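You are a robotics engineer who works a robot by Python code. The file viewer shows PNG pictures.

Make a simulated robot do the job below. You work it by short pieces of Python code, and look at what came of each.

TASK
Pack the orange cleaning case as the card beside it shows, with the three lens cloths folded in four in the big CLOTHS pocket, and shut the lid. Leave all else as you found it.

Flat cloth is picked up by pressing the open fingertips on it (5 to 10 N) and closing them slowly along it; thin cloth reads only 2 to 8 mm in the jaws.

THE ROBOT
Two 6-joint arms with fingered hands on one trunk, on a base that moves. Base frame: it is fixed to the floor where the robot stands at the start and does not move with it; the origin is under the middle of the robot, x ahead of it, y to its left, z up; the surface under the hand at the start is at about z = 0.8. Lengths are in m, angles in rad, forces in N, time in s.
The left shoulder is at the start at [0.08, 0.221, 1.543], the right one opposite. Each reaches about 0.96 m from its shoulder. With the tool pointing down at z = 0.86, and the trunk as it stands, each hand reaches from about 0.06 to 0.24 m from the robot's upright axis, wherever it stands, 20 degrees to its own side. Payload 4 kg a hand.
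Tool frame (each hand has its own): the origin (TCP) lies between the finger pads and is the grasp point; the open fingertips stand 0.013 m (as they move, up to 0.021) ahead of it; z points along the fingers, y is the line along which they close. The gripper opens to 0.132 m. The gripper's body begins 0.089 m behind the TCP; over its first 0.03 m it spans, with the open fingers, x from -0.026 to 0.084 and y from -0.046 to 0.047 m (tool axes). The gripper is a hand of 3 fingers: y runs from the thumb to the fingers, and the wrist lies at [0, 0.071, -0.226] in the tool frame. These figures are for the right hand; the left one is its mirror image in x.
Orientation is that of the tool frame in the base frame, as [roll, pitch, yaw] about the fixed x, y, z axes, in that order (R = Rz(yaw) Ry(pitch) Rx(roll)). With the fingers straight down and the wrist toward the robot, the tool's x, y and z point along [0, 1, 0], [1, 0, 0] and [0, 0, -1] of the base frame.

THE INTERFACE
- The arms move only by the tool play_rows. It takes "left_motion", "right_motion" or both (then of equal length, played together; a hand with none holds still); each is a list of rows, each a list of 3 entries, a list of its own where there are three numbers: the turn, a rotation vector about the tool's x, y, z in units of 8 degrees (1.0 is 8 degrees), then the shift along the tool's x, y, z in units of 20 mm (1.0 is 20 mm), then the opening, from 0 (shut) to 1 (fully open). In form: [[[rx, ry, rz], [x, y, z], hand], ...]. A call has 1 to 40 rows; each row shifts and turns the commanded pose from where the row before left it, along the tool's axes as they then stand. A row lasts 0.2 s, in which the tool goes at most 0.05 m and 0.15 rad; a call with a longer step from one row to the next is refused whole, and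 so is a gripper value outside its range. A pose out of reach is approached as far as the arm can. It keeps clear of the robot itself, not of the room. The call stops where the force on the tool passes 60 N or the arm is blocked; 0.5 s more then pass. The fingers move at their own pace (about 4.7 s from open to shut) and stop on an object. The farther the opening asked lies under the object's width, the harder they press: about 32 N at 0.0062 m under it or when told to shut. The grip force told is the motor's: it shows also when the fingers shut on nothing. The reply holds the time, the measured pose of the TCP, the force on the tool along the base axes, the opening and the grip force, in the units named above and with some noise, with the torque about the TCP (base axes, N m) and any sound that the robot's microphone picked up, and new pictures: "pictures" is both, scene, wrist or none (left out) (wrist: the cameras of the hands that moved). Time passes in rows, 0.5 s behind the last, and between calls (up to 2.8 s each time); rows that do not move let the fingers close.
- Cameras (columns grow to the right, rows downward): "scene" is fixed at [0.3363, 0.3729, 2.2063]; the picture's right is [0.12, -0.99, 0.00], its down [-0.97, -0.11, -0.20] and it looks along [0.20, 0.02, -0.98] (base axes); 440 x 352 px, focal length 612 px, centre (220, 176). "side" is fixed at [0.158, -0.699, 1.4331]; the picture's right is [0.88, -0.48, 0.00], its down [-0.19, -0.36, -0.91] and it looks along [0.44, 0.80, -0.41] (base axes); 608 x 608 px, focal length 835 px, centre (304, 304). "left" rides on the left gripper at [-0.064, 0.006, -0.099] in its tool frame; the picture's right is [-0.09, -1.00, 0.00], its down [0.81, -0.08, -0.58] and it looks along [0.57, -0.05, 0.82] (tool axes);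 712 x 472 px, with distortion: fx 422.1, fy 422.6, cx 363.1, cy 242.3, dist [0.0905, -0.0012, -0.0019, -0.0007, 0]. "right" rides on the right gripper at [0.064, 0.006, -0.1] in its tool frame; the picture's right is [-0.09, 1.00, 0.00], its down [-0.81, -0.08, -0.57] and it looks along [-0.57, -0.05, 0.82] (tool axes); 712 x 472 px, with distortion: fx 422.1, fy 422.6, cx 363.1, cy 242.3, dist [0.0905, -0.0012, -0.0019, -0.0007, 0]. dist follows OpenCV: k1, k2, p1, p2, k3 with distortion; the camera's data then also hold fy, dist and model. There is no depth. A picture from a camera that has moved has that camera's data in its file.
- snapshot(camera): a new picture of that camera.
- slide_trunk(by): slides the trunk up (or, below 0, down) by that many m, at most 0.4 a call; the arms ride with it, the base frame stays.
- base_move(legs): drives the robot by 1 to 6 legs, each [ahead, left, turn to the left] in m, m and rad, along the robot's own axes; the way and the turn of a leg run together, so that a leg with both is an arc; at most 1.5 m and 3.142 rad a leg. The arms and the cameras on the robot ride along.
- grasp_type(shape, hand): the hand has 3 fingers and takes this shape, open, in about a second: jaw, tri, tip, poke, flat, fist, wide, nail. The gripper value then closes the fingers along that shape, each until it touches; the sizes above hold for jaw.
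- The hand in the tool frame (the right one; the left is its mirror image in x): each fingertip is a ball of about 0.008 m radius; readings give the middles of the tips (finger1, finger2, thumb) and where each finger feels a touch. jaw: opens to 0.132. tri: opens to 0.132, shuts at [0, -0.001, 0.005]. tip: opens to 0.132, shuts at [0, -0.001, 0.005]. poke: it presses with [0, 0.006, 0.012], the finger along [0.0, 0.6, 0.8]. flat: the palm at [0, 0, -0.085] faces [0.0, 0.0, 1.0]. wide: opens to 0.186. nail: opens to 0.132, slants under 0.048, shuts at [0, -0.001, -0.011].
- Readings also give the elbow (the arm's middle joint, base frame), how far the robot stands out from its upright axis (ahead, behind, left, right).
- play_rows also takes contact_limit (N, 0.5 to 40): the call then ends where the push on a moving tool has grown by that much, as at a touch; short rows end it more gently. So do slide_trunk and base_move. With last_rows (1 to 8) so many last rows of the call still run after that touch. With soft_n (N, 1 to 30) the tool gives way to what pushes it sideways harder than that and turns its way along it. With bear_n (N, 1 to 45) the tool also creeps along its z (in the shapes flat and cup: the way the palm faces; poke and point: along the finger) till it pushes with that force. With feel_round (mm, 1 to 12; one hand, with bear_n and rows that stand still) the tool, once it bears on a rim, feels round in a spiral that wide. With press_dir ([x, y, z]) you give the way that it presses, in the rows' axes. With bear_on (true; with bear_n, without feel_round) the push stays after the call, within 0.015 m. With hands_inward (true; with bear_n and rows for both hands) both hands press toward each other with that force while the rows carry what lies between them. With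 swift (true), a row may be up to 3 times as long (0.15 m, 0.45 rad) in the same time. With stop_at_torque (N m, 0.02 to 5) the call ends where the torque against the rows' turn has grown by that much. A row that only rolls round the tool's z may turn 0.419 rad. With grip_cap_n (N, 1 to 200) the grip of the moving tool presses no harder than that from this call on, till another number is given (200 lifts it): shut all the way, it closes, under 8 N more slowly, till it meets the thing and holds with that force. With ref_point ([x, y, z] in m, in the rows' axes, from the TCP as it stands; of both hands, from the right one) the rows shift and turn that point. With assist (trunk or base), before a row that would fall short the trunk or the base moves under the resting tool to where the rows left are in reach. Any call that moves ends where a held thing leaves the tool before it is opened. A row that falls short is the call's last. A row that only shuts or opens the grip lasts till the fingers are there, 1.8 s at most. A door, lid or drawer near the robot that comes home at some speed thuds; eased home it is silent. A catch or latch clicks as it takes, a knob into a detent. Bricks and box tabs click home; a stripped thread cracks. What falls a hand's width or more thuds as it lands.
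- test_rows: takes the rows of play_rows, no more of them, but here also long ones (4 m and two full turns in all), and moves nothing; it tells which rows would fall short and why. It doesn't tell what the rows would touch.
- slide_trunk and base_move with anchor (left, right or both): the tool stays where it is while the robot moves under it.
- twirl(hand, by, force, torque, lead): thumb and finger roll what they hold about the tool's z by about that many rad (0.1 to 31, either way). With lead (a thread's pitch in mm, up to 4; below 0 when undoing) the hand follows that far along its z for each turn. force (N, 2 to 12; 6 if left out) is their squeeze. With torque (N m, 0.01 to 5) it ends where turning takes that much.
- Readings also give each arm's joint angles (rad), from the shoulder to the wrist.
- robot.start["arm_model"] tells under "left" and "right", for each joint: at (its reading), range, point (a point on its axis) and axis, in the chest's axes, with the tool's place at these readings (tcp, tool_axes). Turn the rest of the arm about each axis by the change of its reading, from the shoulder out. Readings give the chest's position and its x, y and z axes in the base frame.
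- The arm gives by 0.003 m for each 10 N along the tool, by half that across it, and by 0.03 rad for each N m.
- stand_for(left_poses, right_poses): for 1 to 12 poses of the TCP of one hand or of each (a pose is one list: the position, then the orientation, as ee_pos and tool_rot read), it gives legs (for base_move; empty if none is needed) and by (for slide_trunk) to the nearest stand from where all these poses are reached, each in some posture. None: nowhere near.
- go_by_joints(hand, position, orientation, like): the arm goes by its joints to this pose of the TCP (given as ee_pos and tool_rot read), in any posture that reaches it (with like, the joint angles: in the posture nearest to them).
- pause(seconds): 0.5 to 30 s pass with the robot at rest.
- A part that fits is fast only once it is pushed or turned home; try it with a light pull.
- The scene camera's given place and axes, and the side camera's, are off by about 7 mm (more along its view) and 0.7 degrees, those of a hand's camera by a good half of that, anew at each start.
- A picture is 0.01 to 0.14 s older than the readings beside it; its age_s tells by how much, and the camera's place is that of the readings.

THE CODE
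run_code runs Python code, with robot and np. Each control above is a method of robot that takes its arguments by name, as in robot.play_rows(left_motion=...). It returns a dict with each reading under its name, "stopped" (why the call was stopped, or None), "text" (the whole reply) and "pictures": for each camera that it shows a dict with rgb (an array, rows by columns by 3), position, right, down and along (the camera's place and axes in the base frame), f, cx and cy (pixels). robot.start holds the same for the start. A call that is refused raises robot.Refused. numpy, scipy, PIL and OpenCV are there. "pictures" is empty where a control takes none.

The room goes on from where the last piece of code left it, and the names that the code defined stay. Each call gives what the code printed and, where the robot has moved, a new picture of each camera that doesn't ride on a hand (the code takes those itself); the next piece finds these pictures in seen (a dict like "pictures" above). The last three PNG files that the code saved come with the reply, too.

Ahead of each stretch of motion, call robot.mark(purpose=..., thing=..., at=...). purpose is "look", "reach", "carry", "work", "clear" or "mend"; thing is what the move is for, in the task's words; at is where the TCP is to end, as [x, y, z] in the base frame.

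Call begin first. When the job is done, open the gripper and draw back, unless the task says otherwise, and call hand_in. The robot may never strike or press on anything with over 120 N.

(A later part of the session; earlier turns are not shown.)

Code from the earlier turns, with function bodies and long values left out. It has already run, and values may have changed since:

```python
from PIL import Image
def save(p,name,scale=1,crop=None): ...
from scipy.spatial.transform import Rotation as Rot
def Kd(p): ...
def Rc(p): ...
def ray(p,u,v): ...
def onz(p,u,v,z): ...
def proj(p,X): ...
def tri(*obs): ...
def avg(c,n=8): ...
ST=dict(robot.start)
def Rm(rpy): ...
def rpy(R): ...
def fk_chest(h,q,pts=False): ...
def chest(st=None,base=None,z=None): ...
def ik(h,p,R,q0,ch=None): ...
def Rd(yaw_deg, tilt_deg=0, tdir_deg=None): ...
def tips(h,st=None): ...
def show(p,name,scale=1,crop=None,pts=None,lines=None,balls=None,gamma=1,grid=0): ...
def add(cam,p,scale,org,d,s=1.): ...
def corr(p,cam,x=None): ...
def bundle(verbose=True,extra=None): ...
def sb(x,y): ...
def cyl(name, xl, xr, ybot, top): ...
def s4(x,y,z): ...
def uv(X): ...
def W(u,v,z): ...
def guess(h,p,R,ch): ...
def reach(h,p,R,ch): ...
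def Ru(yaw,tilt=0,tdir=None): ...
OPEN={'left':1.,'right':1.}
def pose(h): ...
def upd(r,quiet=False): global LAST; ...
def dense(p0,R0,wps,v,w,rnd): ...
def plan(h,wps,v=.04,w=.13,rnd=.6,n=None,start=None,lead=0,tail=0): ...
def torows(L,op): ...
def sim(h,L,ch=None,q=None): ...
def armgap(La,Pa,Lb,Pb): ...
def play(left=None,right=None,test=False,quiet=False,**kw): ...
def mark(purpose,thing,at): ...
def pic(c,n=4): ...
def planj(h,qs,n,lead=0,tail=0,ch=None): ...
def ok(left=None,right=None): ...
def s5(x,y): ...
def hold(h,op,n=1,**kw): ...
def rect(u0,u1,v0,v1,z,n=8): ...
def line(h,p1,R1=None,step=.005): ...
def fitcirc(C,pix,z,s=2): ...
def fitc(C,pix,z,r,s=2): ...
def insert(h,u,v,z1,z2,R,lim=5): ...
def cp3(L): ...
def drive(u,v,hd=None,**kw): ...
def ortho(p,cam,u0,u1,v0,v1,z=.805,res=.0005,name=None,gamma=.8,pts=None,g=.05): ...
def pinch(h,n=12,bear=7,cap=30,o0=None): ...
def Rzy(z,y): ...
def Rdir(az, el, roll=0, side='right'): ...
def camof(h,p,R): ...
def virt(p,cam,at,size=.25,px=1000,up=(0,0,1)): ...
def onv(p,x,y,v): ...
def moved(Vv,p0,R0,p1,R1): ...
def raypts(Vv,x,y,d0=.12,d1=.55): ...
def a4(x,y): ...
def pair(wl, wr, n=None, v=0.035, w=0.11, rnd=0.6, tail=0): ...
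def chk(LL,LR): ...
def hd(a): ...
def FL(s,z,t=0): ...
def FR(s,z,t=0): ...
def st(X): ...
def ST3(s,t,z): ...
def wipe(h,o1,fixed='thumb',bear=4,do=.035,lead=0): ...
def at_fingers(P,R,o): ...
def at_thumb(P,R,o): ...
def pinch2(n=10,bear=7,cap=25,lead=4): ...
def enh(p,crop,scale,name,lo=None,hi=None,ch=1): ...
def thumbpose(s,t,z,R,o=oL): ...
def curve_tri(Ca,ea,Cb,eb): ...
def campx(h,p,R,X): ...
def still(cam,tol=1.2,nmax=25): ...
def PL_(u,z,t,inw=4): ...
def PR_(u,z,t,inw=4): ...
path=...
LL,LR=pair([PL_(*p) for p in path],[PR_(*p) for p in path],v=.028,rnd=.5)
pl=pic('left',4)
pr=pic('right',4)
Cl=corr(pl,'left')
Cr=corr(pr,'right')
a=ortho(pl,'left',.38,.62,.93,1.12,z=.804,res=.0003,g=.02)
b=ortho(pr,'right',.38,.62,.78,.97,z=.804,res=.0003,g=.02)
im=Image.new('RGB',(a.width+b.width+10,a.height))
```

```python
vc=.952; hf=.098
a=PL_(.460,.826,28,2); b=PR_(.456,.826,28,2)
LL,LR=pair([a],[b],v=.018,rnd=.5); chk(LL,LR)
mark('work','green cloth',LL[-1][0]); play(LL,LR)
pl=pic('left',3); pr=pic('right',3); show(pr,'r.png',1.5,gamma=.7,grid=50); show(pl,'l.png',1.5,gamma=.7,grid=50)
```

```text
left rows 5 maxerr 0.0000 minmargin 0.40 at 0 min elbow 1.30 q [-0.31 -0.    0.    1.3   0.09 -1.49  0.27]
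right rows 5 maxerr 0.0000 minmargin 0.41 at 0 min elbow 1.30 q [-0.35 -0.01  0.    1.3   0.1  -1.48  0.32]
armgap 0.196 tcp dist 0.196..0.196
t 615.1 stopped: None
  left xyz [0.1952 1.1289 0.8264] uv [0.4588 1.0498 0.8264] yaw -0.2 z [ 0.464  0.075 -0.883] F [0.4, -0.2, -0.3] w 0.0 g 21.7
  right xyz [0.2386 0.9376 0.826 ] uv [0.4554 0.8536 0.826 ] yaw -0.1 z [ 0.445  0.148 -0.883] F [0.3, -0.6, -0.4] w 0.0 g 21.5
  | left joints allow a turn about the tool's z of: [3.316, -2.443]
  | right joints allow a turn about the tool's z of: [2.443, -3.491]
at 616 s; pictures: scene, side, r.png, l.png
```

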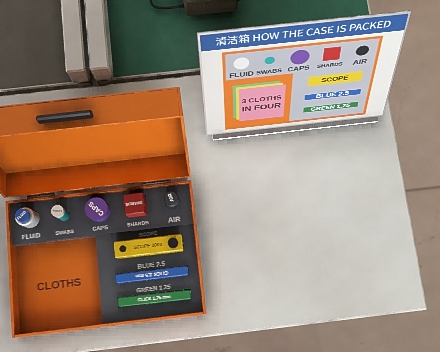

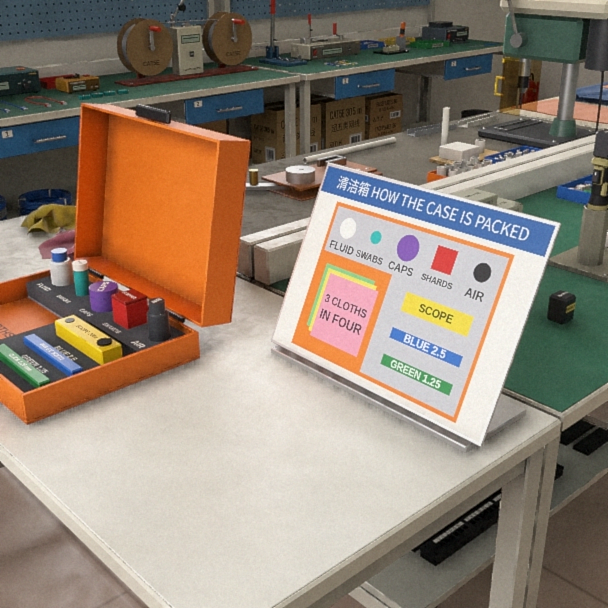

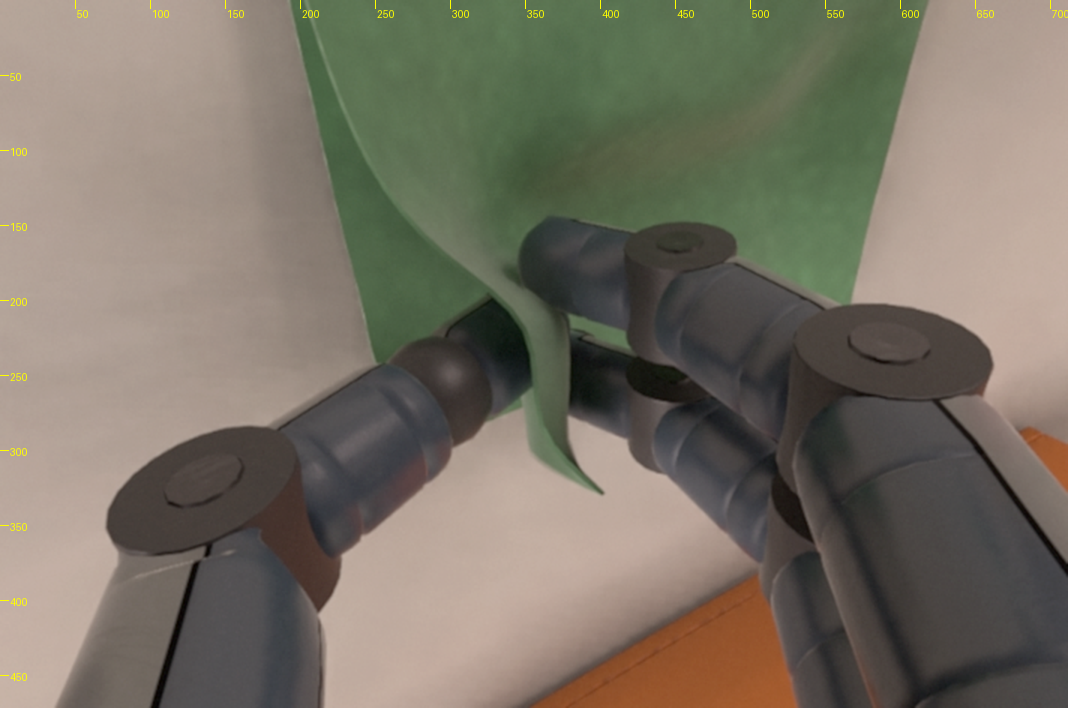

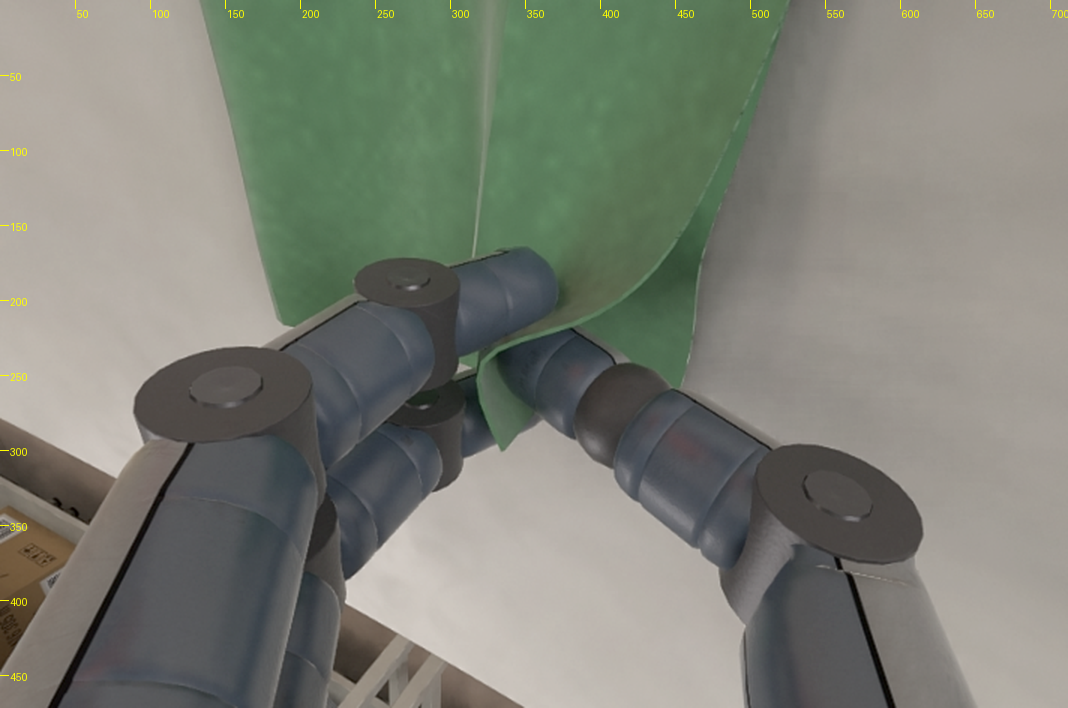

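```python
ch=chest()
for P,R in [((.495,1.04,.813),Ru(-90)),((.495,1.02,.90),Ru(-90)),((.495,.95,.89),Ru(-90,15,90)),((.495,.85,.84),Ru(-90,35,90)),((.495,.85,.84),Ru(-90,25,90)),((.495,.86,.813),Ru(-90)),((.48,.56,.84),Ru(-90,20,90)),((.48,.65,.95),Ru(-90,0,90))]:
    print(P,round(float(reach('right',W(*P),R,ch)[1]),2),'left',round(float(reach('left',W(*P),R@Rot.from_euler('z',np.pi).as_matrix(),ch)[1]),2))
(pa,Ra),(pb,Rb)=pose('left'),pose('right'); o=.16
def rel(p,R,sg): 
    q=p+R@[0,o*.066,0]
    return [(q,R,.004),(q+W(-.03,sg*.012,.008),R,.02),(q+W(-.045,sg*.02,.04),R)]
wl=rel(pa,Ra,1)+[(W(.43,1.15,.97),Ru(25,52,-35))]; wr=rel(pb,Rb,-1)+[(W(.47,.93,.93),Ru(-60,14,20))]
LL,LR=pair(wl,wr,v=.04,w=.13,rnd=.4); chk(LL,LR)
d=[np.linalg.norm(l[0]-pa) for l in LL]; print(np.round(d,3))
```

```text
(0.495, 1.04, 0.813) 0.26 left 0.69
(0.495, 1.02, 0.9) 0.87 left 0.63
(0.495, 0.95, 0.89) 0.75 left 0.75
(0.495, 0.85, 0.84) 0.21 left -1.0
(0.495, 0.85, 0.84) 0.56 left -1.0
(0.495, 0.86, 0.813) 0.7 left 0.3
(0.48, 0.56, 0.84) -1.0 left -1.0
(0.48, 0.65, 0.95) 0.17 left 0.23
left rows 16 maxerr 0.0000 minmargin 0.18 at 16 min elbow 1.29 q [ 0.44 -0.24  0.    1.76  0.7  -1.83 -0.21]
right rows 16 maxerr 0.0000 minmargin 0.34 at 9 min elbow 1.30 q [-0.32  0.04  0.    1.53  0.69 -1.51  1.26]
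armgap 0.196 tcp dist 0.196..0.235
[0.    0.001 0.004 0.008 0.008 0.022 0.049 0.069 0.081 0.094 0.107 0.12  0.134 0.148 0.162 0.174 0.177]
at 616 s; pictures: none, as the robot has not moved
```

```python
n=len(LL)-1
op=np.r_[.05,.10,.16,[.16]*5,np.linspace(.16,.36,n-8)]
if ok((LL,op),(LR,op)):
    mark('clear','green cloth',LR[-1][0]); play((LL,op),(LR,op))
    pl=pic('left',3); pr=pic('right',3); show(pr,'r.png',1.5,gamma=.7,grid=50); show(pl,'l.png',1.5,gamma=.7,grid=50)
```

```text
t 623.0 stopped: None
  left xyz [0.1435 1.2195 0.9702] uv [0.4302 1.1501 0.9702] yaw 35.4 z [ 0.73  -0.288 -0.62 ] F [0.3, -0.4, -1.1] w 0.0455 g 0.1
  right xyz [0.2342 1.016  0.9296] uv [0.4698 0.9308 0.9296] yaw -60.3 z [ 0.195  0.126 -0.973] F [-0.3, -0.9, -0.5] w 0.0449 g 0.1
  | left joints allow a turn about the tool's z of: [2.618, -2.443]
  | right joints allow a turn about the tool's z of: [1.396, -1.222]
at 623 s; pictures: scene, side, r.png, l.png
```

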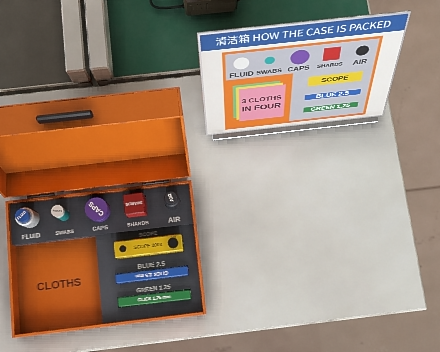

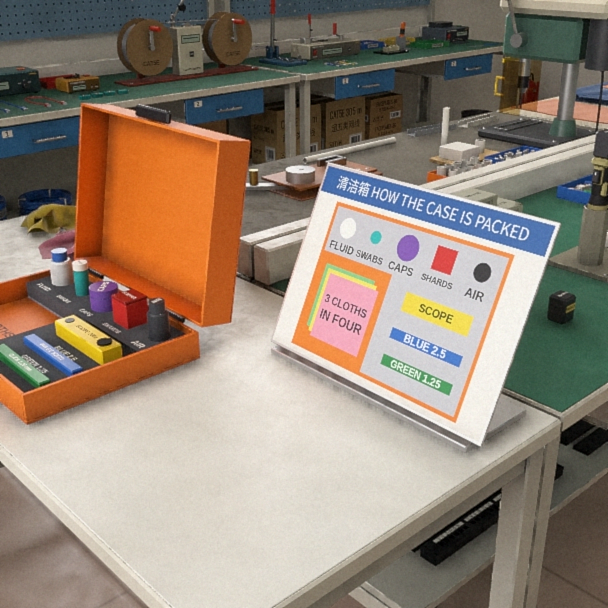

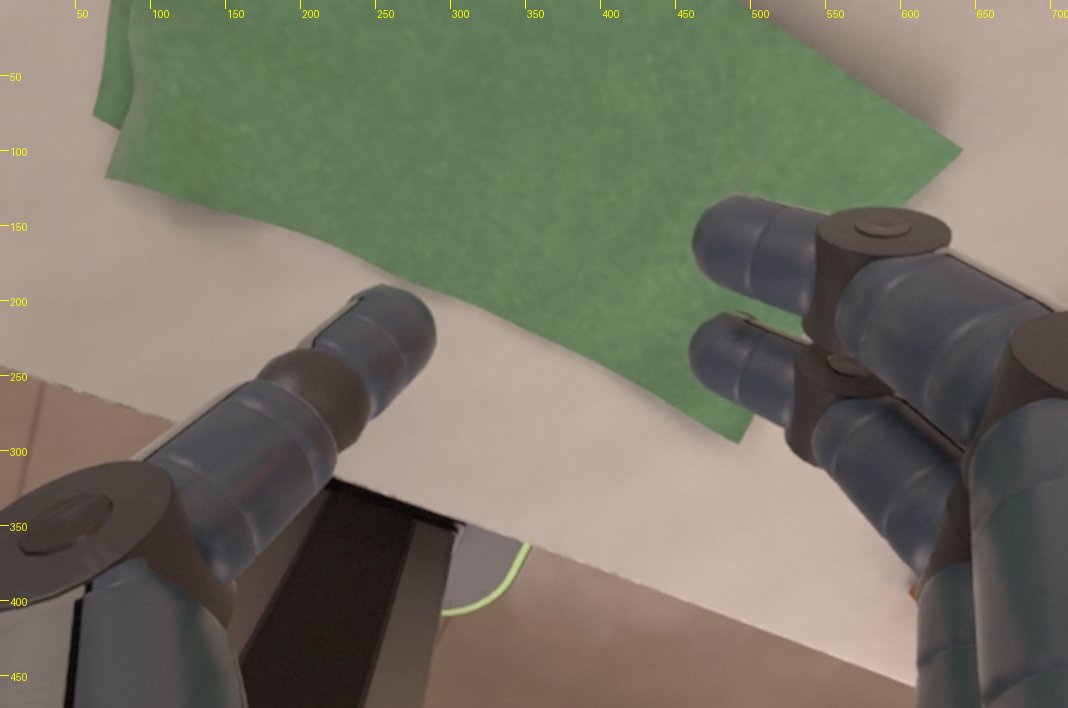

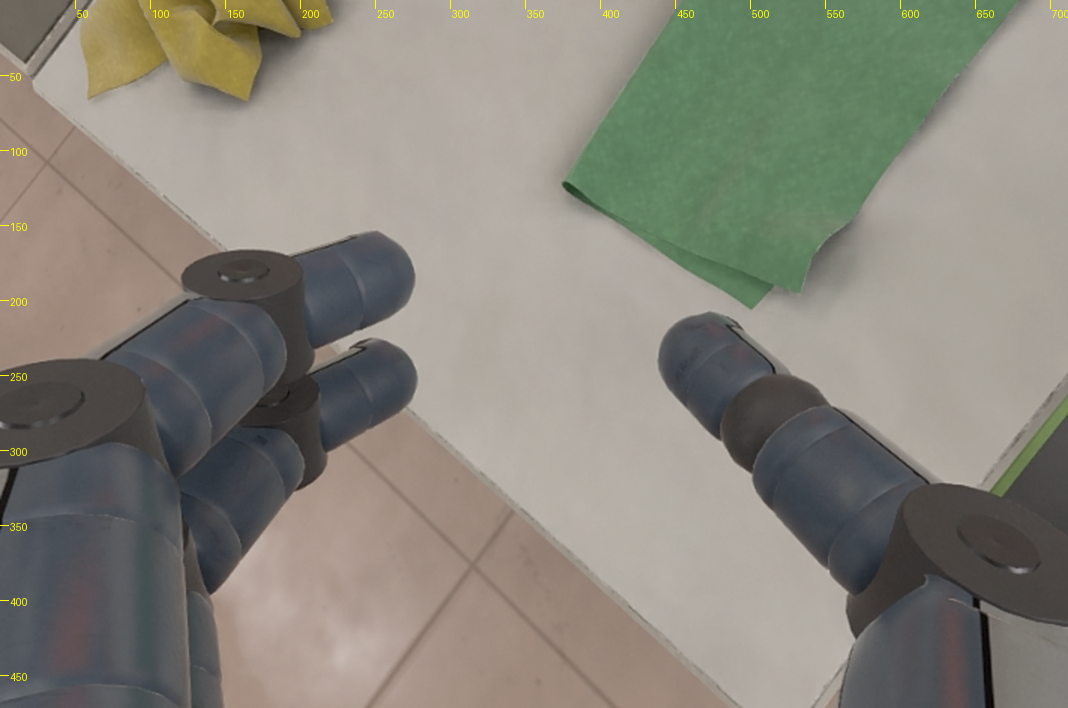

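```python
Cl=corr(pl,'left'); Cr=corr(pr,'right')
a=ortho(pl,'left',.38,.60,.78,1.12,z=.805,res=.0004,g=.02); b=ortho(pr,'right',.38,.60,.78,1.12,z=.805,res=.0004,g=.02)
im=Image.new('RGB',(a.width,a.height*2+10)); im.paste(a,(0,0)); im.paste(b,(0,a.height+10)); im.save('o.png')
for n,a_,b_ in [('lowerL',(500,205),(62,77)),('upperL',(533,194),(70,118))]:
    X,e=tri((Cl,*a_),(Cr,*b_)); print(n,uv(X).round(3),e)
print(uv(onz(Cl,375,123,.809)).round(3),uv(onz(Cr,642,100,.812)).round(3),uv(onz(Cr,492,295,.806)).round(3))
```

```text
lowerL [0.436 1.078 0.803] [0.0003, 0.0003]
upperL [0.422 1.066 0.815] [0.0001, 0.0001]
[0.545 1.076 0.809] [0.543 0.813 0.812] [0.416 0.819 0.806]
at 623 s; pictures: o.png
```

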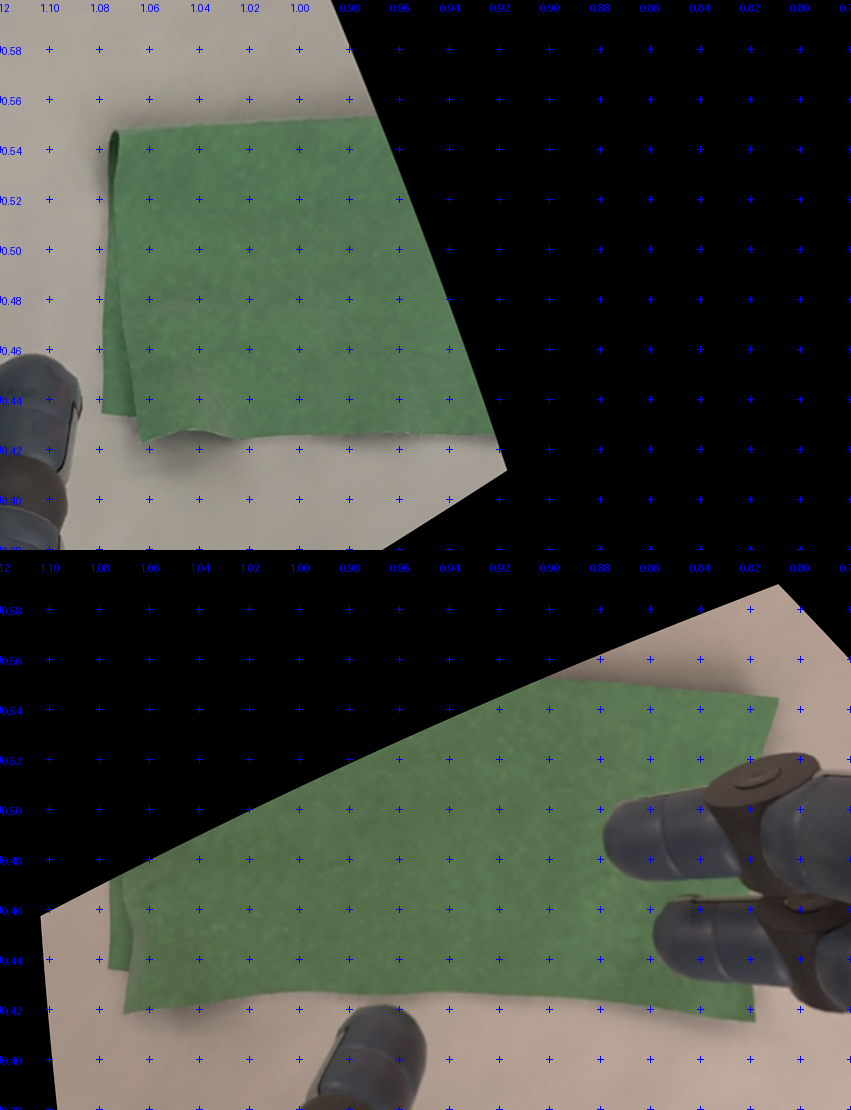

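```python
Pp=W(.481,1.031,.815)
L=plan('right',[(Pp+[0,0,.087],Ru(-90))]); op=np.linspace(OPEN['right'],.3,len(L))[1:]; chk([pose('left')]*len(L),L)
if ok(right=(L,op)):
    mark('reach','green cloth',Pp); play(right=(L,op),quiet=True); r=upd(robot.slide_trunk(by=-.075))
    pl=pic('left',3); pr=pic('right',3); show(pr,'r.png',1.5,gamma=.7,grid=50); show(pl,'l.png',1.5,gamma=.7,grid=50); print([uv(t).round(3) for t in tips('right')])
```

```text
left rows 7 maxerr 0.0000 minmargin 0.17 at 0 min elbow 1.76 q [ 0.44 -0.23  0.    1.76  0.71 -1.83 -0.2 ]
right rows 7 maxerr 0.0000 minmargin 0.49 at 0 min elbow 1.18 q [-0.53  0.26  0.    1.18  0.66 -1.13  1.91]
armgap 0.129 tcp dist 0.146..0.226
t 626.2 stopped: None
  left xyz [0.144  1.2198 0.8952] uv [0.4308 1.1502 0.8952] yaw 35.4 z [ 0.731 -0.287 -0.619] F [0.0, 0.0, -0.1] w 0.0456 g 0.0
  right xyz [0.2209 1.1163 0.8285] uv [0.4808 1.0314 0.8285] yaw -90.1 z [ 0.004  0.002 -1.   ] F [0.6, -0.6, -0.8] w 0.0385 g 0.2
[array([0.493, 1.003, 0.824]), array([0.468, 1.004, 0.823]), array([0.481, 1.06 , 0.824])]
at 626 s; pictures: scene, side, r.png, l.png
```

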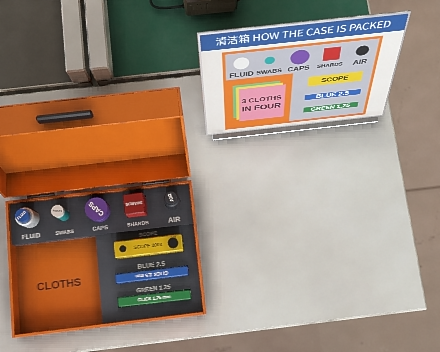

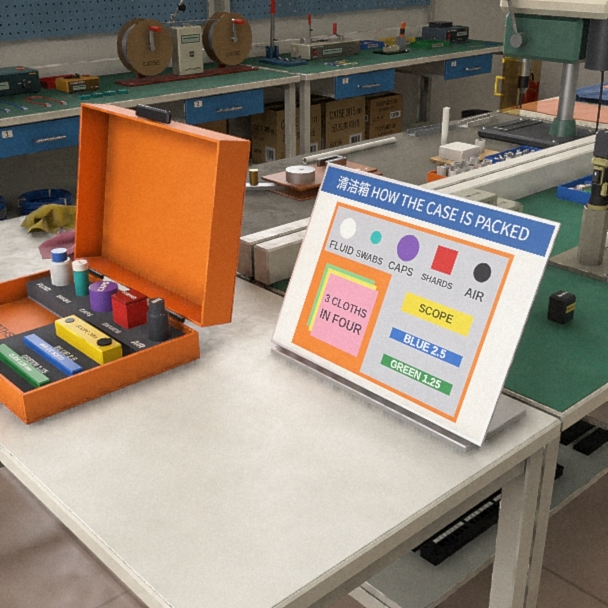

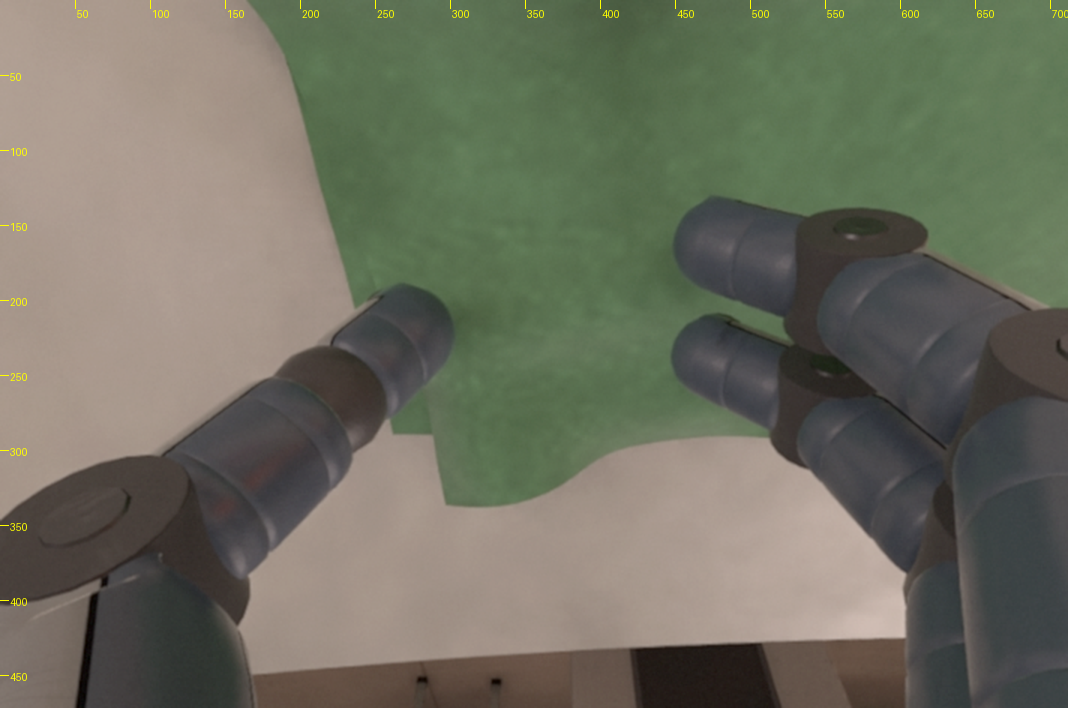

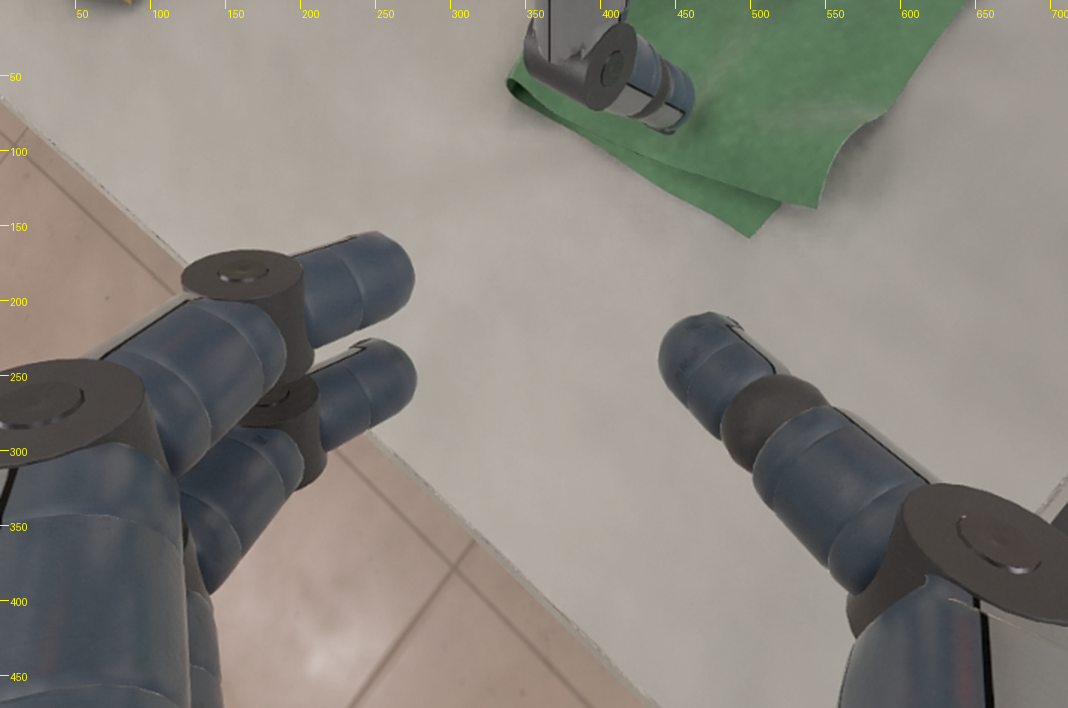

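```python
def pinch1(h,n=10,bear=7,cap=25,lead=6,shift=0.):
    p,R=pose(h); o0=OPEN[h]; op=np.r_[[o0]*lead,np.linspace(o0,0,n+1)[1:],0,0]
    L=[(p,R)]+[(p+R@[0,shift*(o0-x)*.066,0],R) for x in op]
    return play(**{h:(L,op)},bear_n=bear,grip_cap_n=cap)
mark('reach','green cloth',Pp); r=pinch1('right')
pl=pic('left',3); pr=pic('right',3); show(pr,'r.png',1.5,gamma=.7,grid=50); show(pl,'l.png',1.5,gamma=.7,grid=50); print(ST['right_fingertips'])
```

```text
t 632.3 stopped: None
  left xyz [0.1438 1.2202 0.895 ] uv [0.4307 1.1507 0.895 ] yaw 35.4 z [ 0.73  -0.288 -0.62 ] F [-0.2, -0.1, -0.7] w 0.0456 g 0.0
  right xyz [0.2215 1.1172 0.8131] uv [0.4816 1.0321 0.8131] yaw -90.1 z [ 0.006  0.005 -1.   ] F [0.4, 0.6, 5.5] w 0.0102 g 25.1
  | left_mean force: [-0.04, -0.1, -0.57]
  | right_mean force: [-0.05, -0.76, 5.5]
  | right joints allow a turn about the tool's z of: [0.698, -1.571]
[[0.0125, 0.0082, 0.0028], [-0.0123, 0.009, 0.0024], [-0.001, -0.0087, 0.0018]]
at 632 s; pictures: scene, side, r.png, l.png
```

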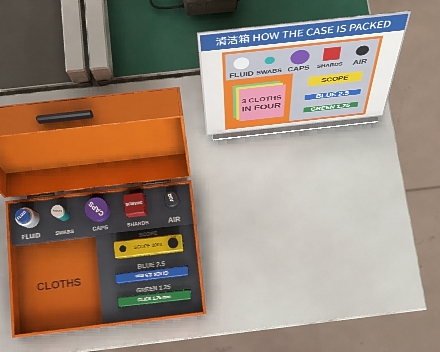

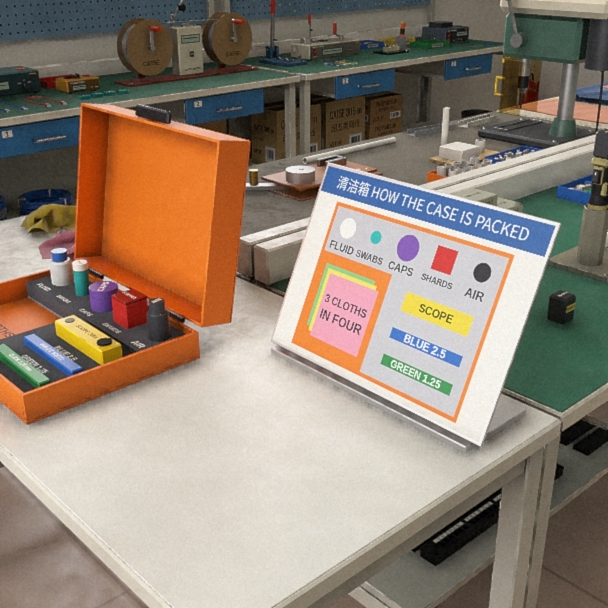

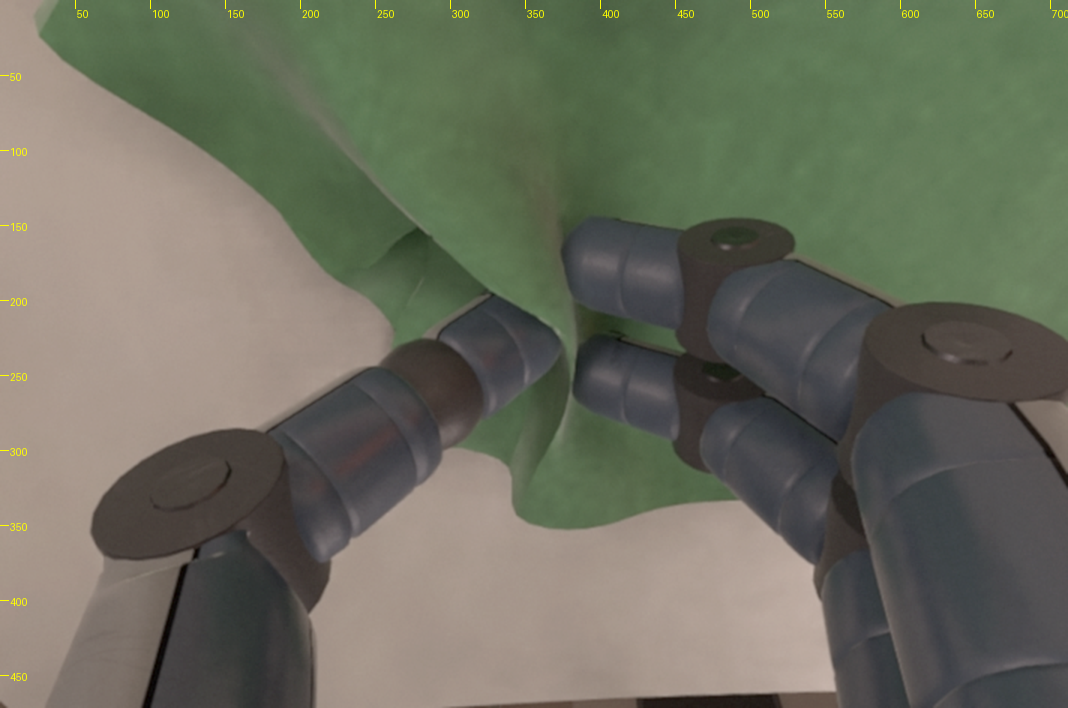

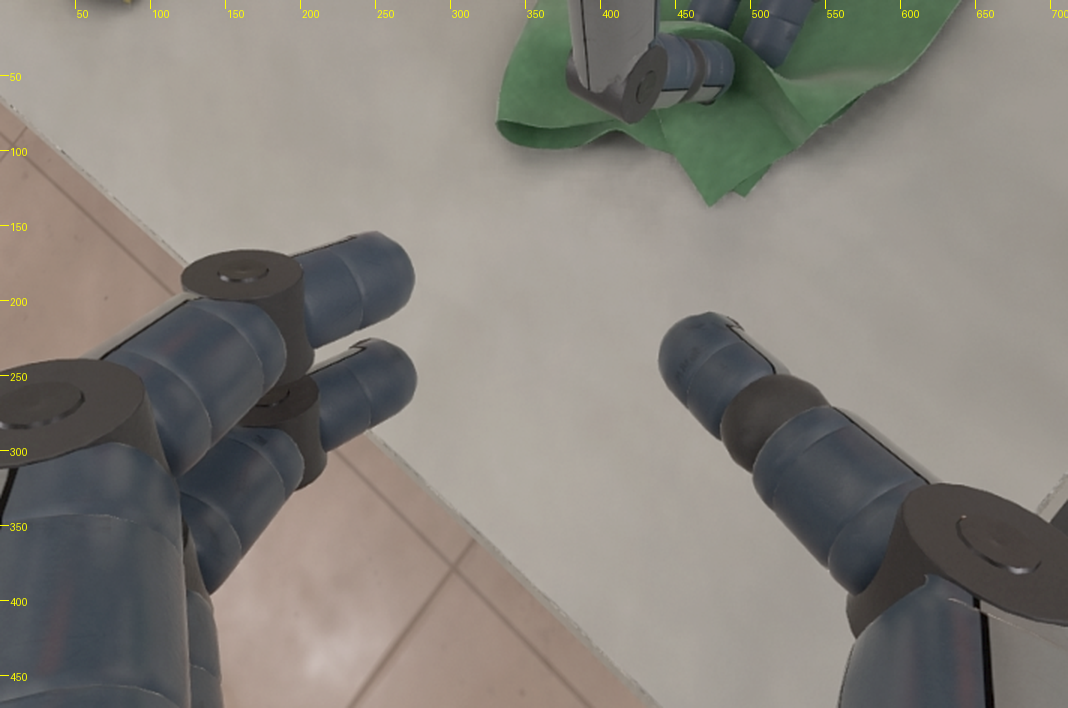

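```python
L=plan('right',[(W(.482,1.022,.842),Ru(-90,6,90)),(W(.482,.975,.868),Ru(-90,24,90)),(W(.482,.93,.862),Ru(-90,38,90))],v=.02,w=.08); sim('right',L)
if ok(right=L):
    mark('work','green cloth',L[-1][0]); play(right=L)
    pl=pic('left',3); pr=pic('right',3); show(pr,'r.png',1.5,gamma=.7,grid=50); show(pl,'l.png',1.5,gamma=.7,grid=50)
```

```text
right rows 11 maxerr 0.0000 minmargin 0.52 at 11 min elbow 1.12 q [-0.02  0.12  0.    1.19  1.37 -1.49  1.32]
t 635.1 stopped: None
  left xyz [0.144  1.2198 0.8952] uv [0.4308 1.1502 0.8952] yaw 35.3 z [ 0.729 -0.289 -0.62 ] F [-0.4, -0.1, -0.6] w 0.0456 g 0.1
  right xyz [0.2462 1.0168 0.859 ] uv [0.4816 0.9287 0.859 ] yaw -89.9 z [-0.148  0.598 -0.788] F [0.4, -0.6, 0.6] w 0.0097 g 25.0
  | right joints allow a turn about the tool's z of: [1.396, -1.222]
at 636 s; pictures: scene, side, r.png, l.png
```

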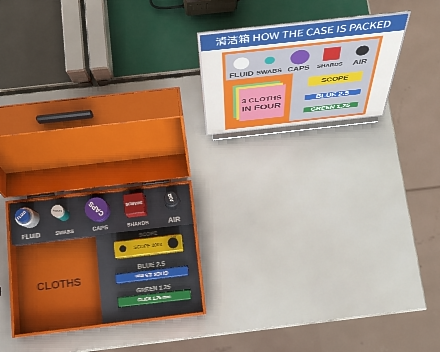

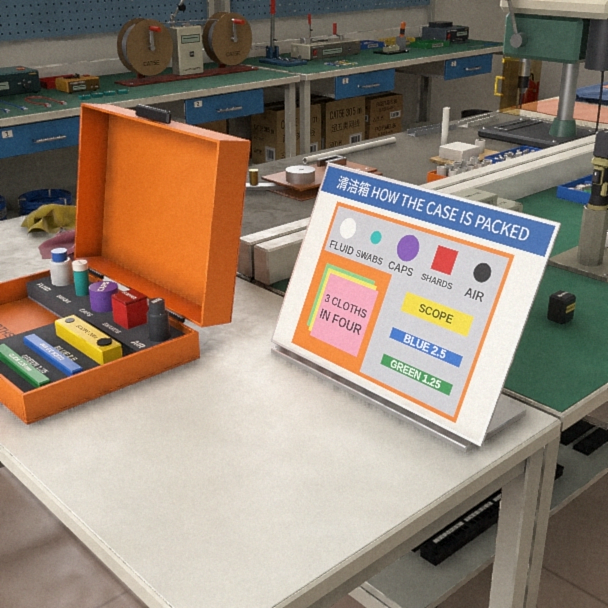

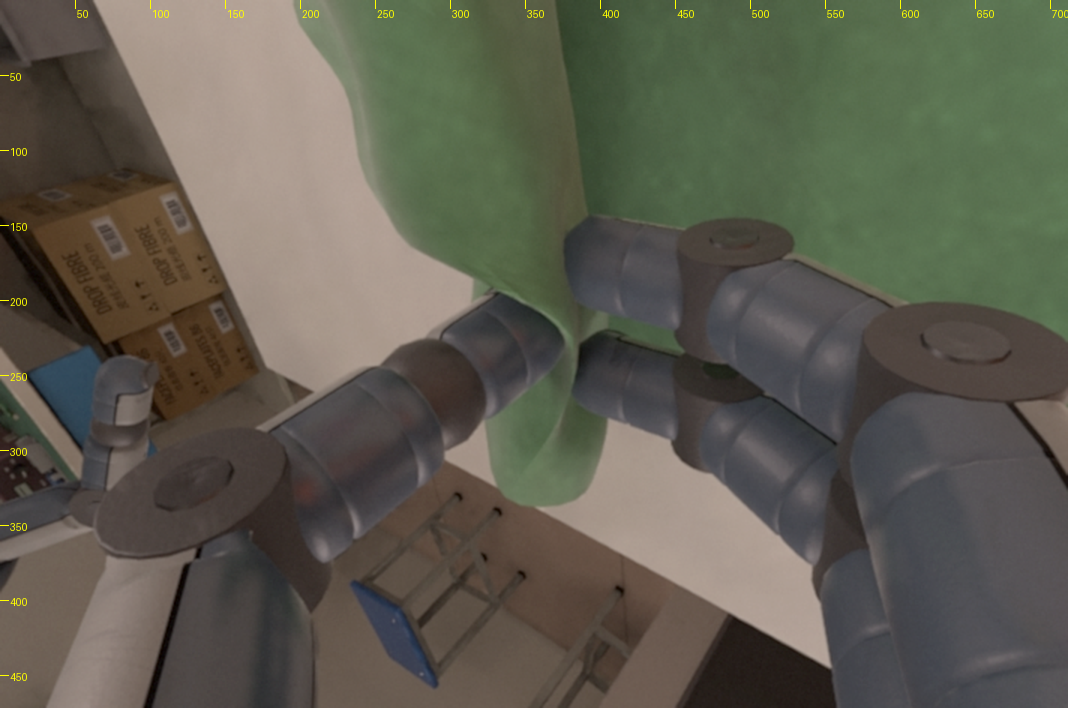

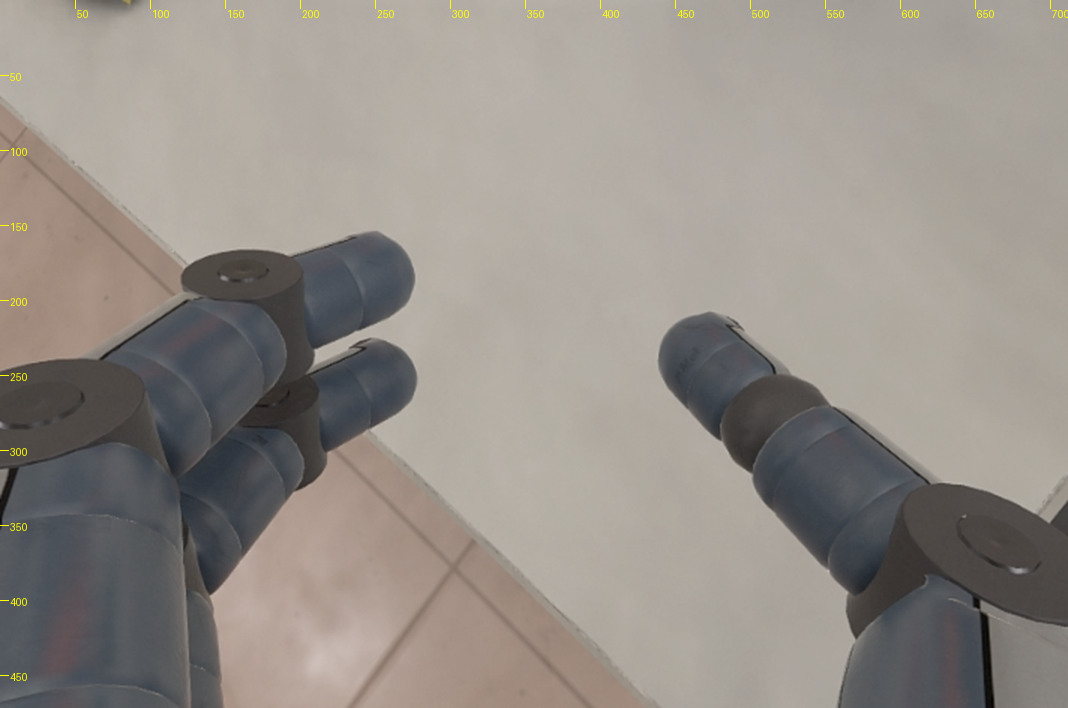

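```python
L=plan('left',[(W(.385,1.04,.925),Ru(55,70,-35))]); chk(L,[pose('right')]*len(L))
if ok(L):
    mark('look','green cloth',L[-1][0]); play(L)
    pl=pic('left',3); show(pl,'l.png',1.5,gamma=.7,grid=50); ortho(pl,'left',.38,.60,.74,1.04,z=.805,res=.0003,g=.02,name='o.png')
```

```text
left rows 8 maxerr 0.0000 minmargin 0.17 at 0 min elbow 1.74 q [ 0.29 -0.47  0.    1.74  1.3  -1.56 -0.07]
right rows 8 maxerr 0.0000 minmargin 0.51 at 0 min elbow 1.18 q [-0.02  0.12  0.    1.18  1.37 -1.49  1.31]
armgap 0.161 tcp dist 0.161..0.230
left hand would fall short: row 6, 7 (row 6: the arm would meet the robot's body; short by 0.022 m and 0.105 rad; the last pose is in reach with the trunk moved by 0.05 m; with assist the robot looks for a place from which the rows are in reach)
left fingertips at the last pose, as now bent (base frame): [[0.146, 1.126, 0.934], [0.138, 1.13, 0.912], [0.119, 1.069, 0.923]]
at 636 s; pictures: scene, side
```

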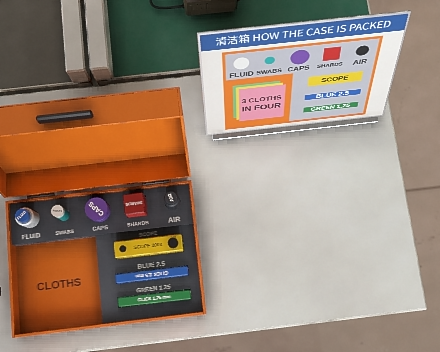

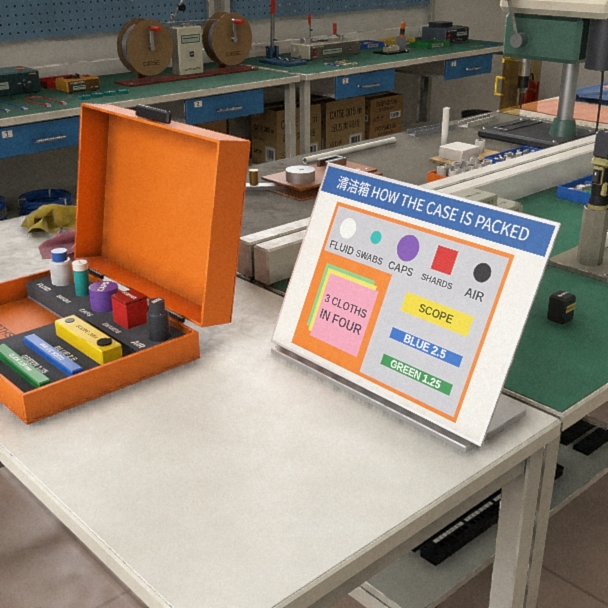

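```python
for P,R in [((.40,1.03,.925),Ru(45,70,-45)),((.41,1.04,.925),Ru(38,70,-52)),((.42,1.05,.93),Ru(35,68,-55))]:
    L=plan('left',[(W(*P),R)]); chk(L,[pose('right')]*len(L))
    print([campx('left',W(*P),R,W(u,v,.805)).round() for u,v in [(.425,.84),(.55,.84),(.425,.97),(.55,.97)]])
    if ok(L):
        mark('look','green cloth',L[-1][0]); play(L)
        pl=pic('left',3); show(pl,'l.png',1.5,gamma=.7,grid=50); ortho(pl,'left',.38,.60,.74,1.04,z=.805,res=.0003,g=.02,name='o.png'); break
```

```text
left rows 7 maxerr 0.0000 minmargin 0.17 at 1 min elbow 1.67 q [ 0.28 -0.34  0.    1.67  1.26 -1.72 -0.07]
right rows 7 maxerr 0.0000 minmargin 0.51 at 0 min elbow 1.18 q [-0.02  0.12  0.    1.18  1.37 -1.49  1.31]
armgap 0.146 tcp dist 0.146..0.230
[array([515., 169.,   0.]), array([394.,  84.,   0.]), array([391., 267.,   0.]), array([265., 150.,   0.])]
t 637.4 stopped: None
  left xyz [0.143  1.0952 0.9243] uv [0.4001 1.0295 0.9243] yaw 44.9 z [ 0.803 -0.487 -0.344] F [-0.7, -0.3, -0.1] w 0.0456 g 0.0
  right xyz [0.2459 1.017  0.8592] uv [0.4814 0.929  0.8592] yaw -89.9 z [-0.149  0.596 -0.789] F [0.4, -0.6, 0.7] w 0.0097 g 25.0
  | left joints allow a turn about the tool's z of: [2.793, -2.443]
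at 637 s; pictures: scene, side, l.png, o.png
```

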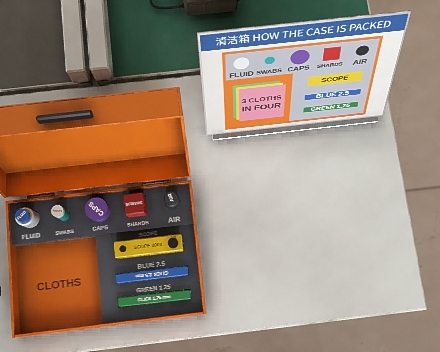

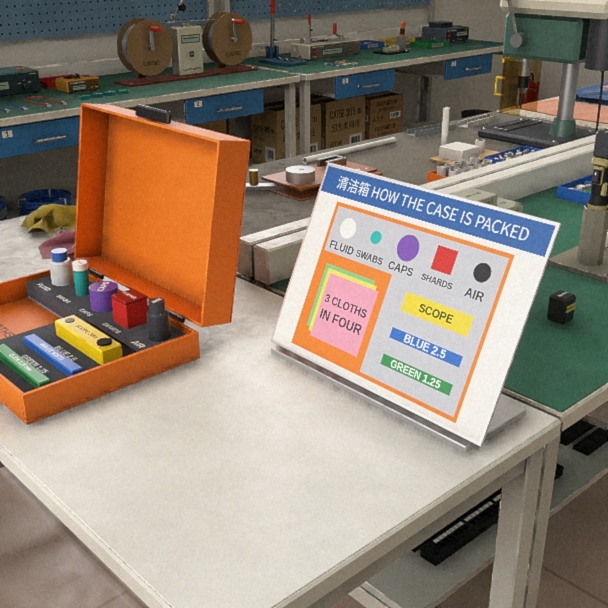

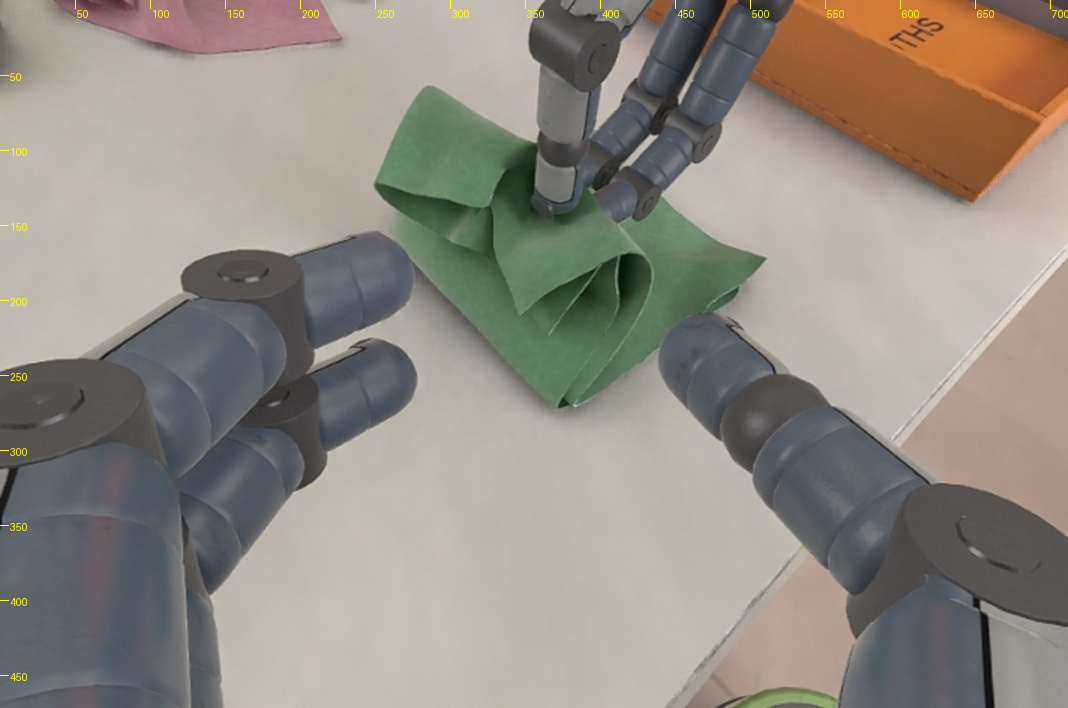

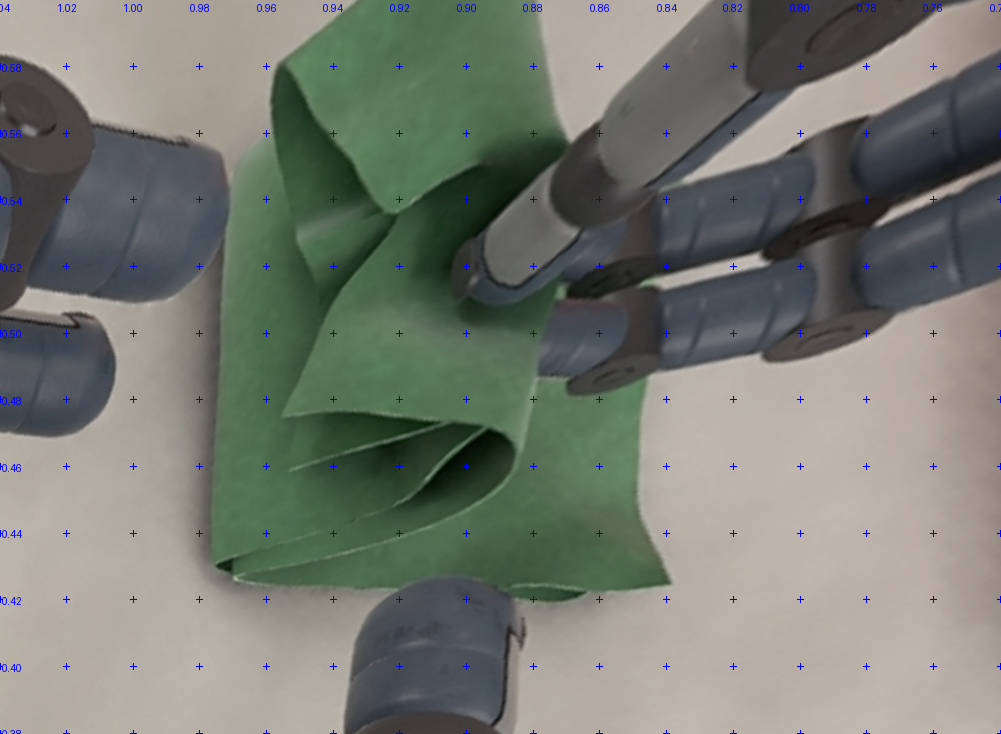

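```python
Rr=Ru(-90,48,90); P1=W(.483,.908,.838); o=.5
L1=plan('right',[(P1,Rr)],v=.015,w=.06); n1=len(L1)-1
ops=np.linspace(0.06,o,9)
L=L1+[(P1+Rr@[0,-(x-.03)*.066,0],Rr) for x in ops]; op=np.r_[[0]*n1,ops]; sim('right',L)
if ok(right=(L,op)):
    mark('work','green cloth',P1); play(right=(L,op))
    pl=pic('left',3); pr=pic('right',3); show(pl,'l.png',2.8,crop=(200,0,580,320),gamma=.7,grid=50); show(pr,'r.png',1.5,gamma=.7,grid=50); print([uv(t).round(3) for t in tips('right')])
```

```text
right rows 15 maxerr 0.0000 minmargin 0.39 at 6 min elbow 0.85 q [ 0.03  0.17  0.    1.    1.53 -1.58  1.18]
t 640.7 stopped: None
  left xyz [0.1431 1.0954 0.9245] uv [0.4003 1.0296 0.9245] yaw 44.9 z [ 0.803 -0.488 -0.342] F [-0.5, -0.3, -0.3] w 0.0456 g 0.0
  right xyz [0.2485 1.0172 0.8609] uv [0.484  0.9286 0.8609] yaw -89.8 z [-0.176  0.72  -0.671] F [0.5, -1.7, 0.2] w 0.0652 g 0.0
  | right joints allow a turn about the tool's z of: [1.396, -4.538]
[array([0.496, 0.906, 0.827]), array([0.472, 0.905, 0.828]), array([0.484, 0.961, 0.888])]
at 641 s; pictures: scene, side, l.png, r.png
```

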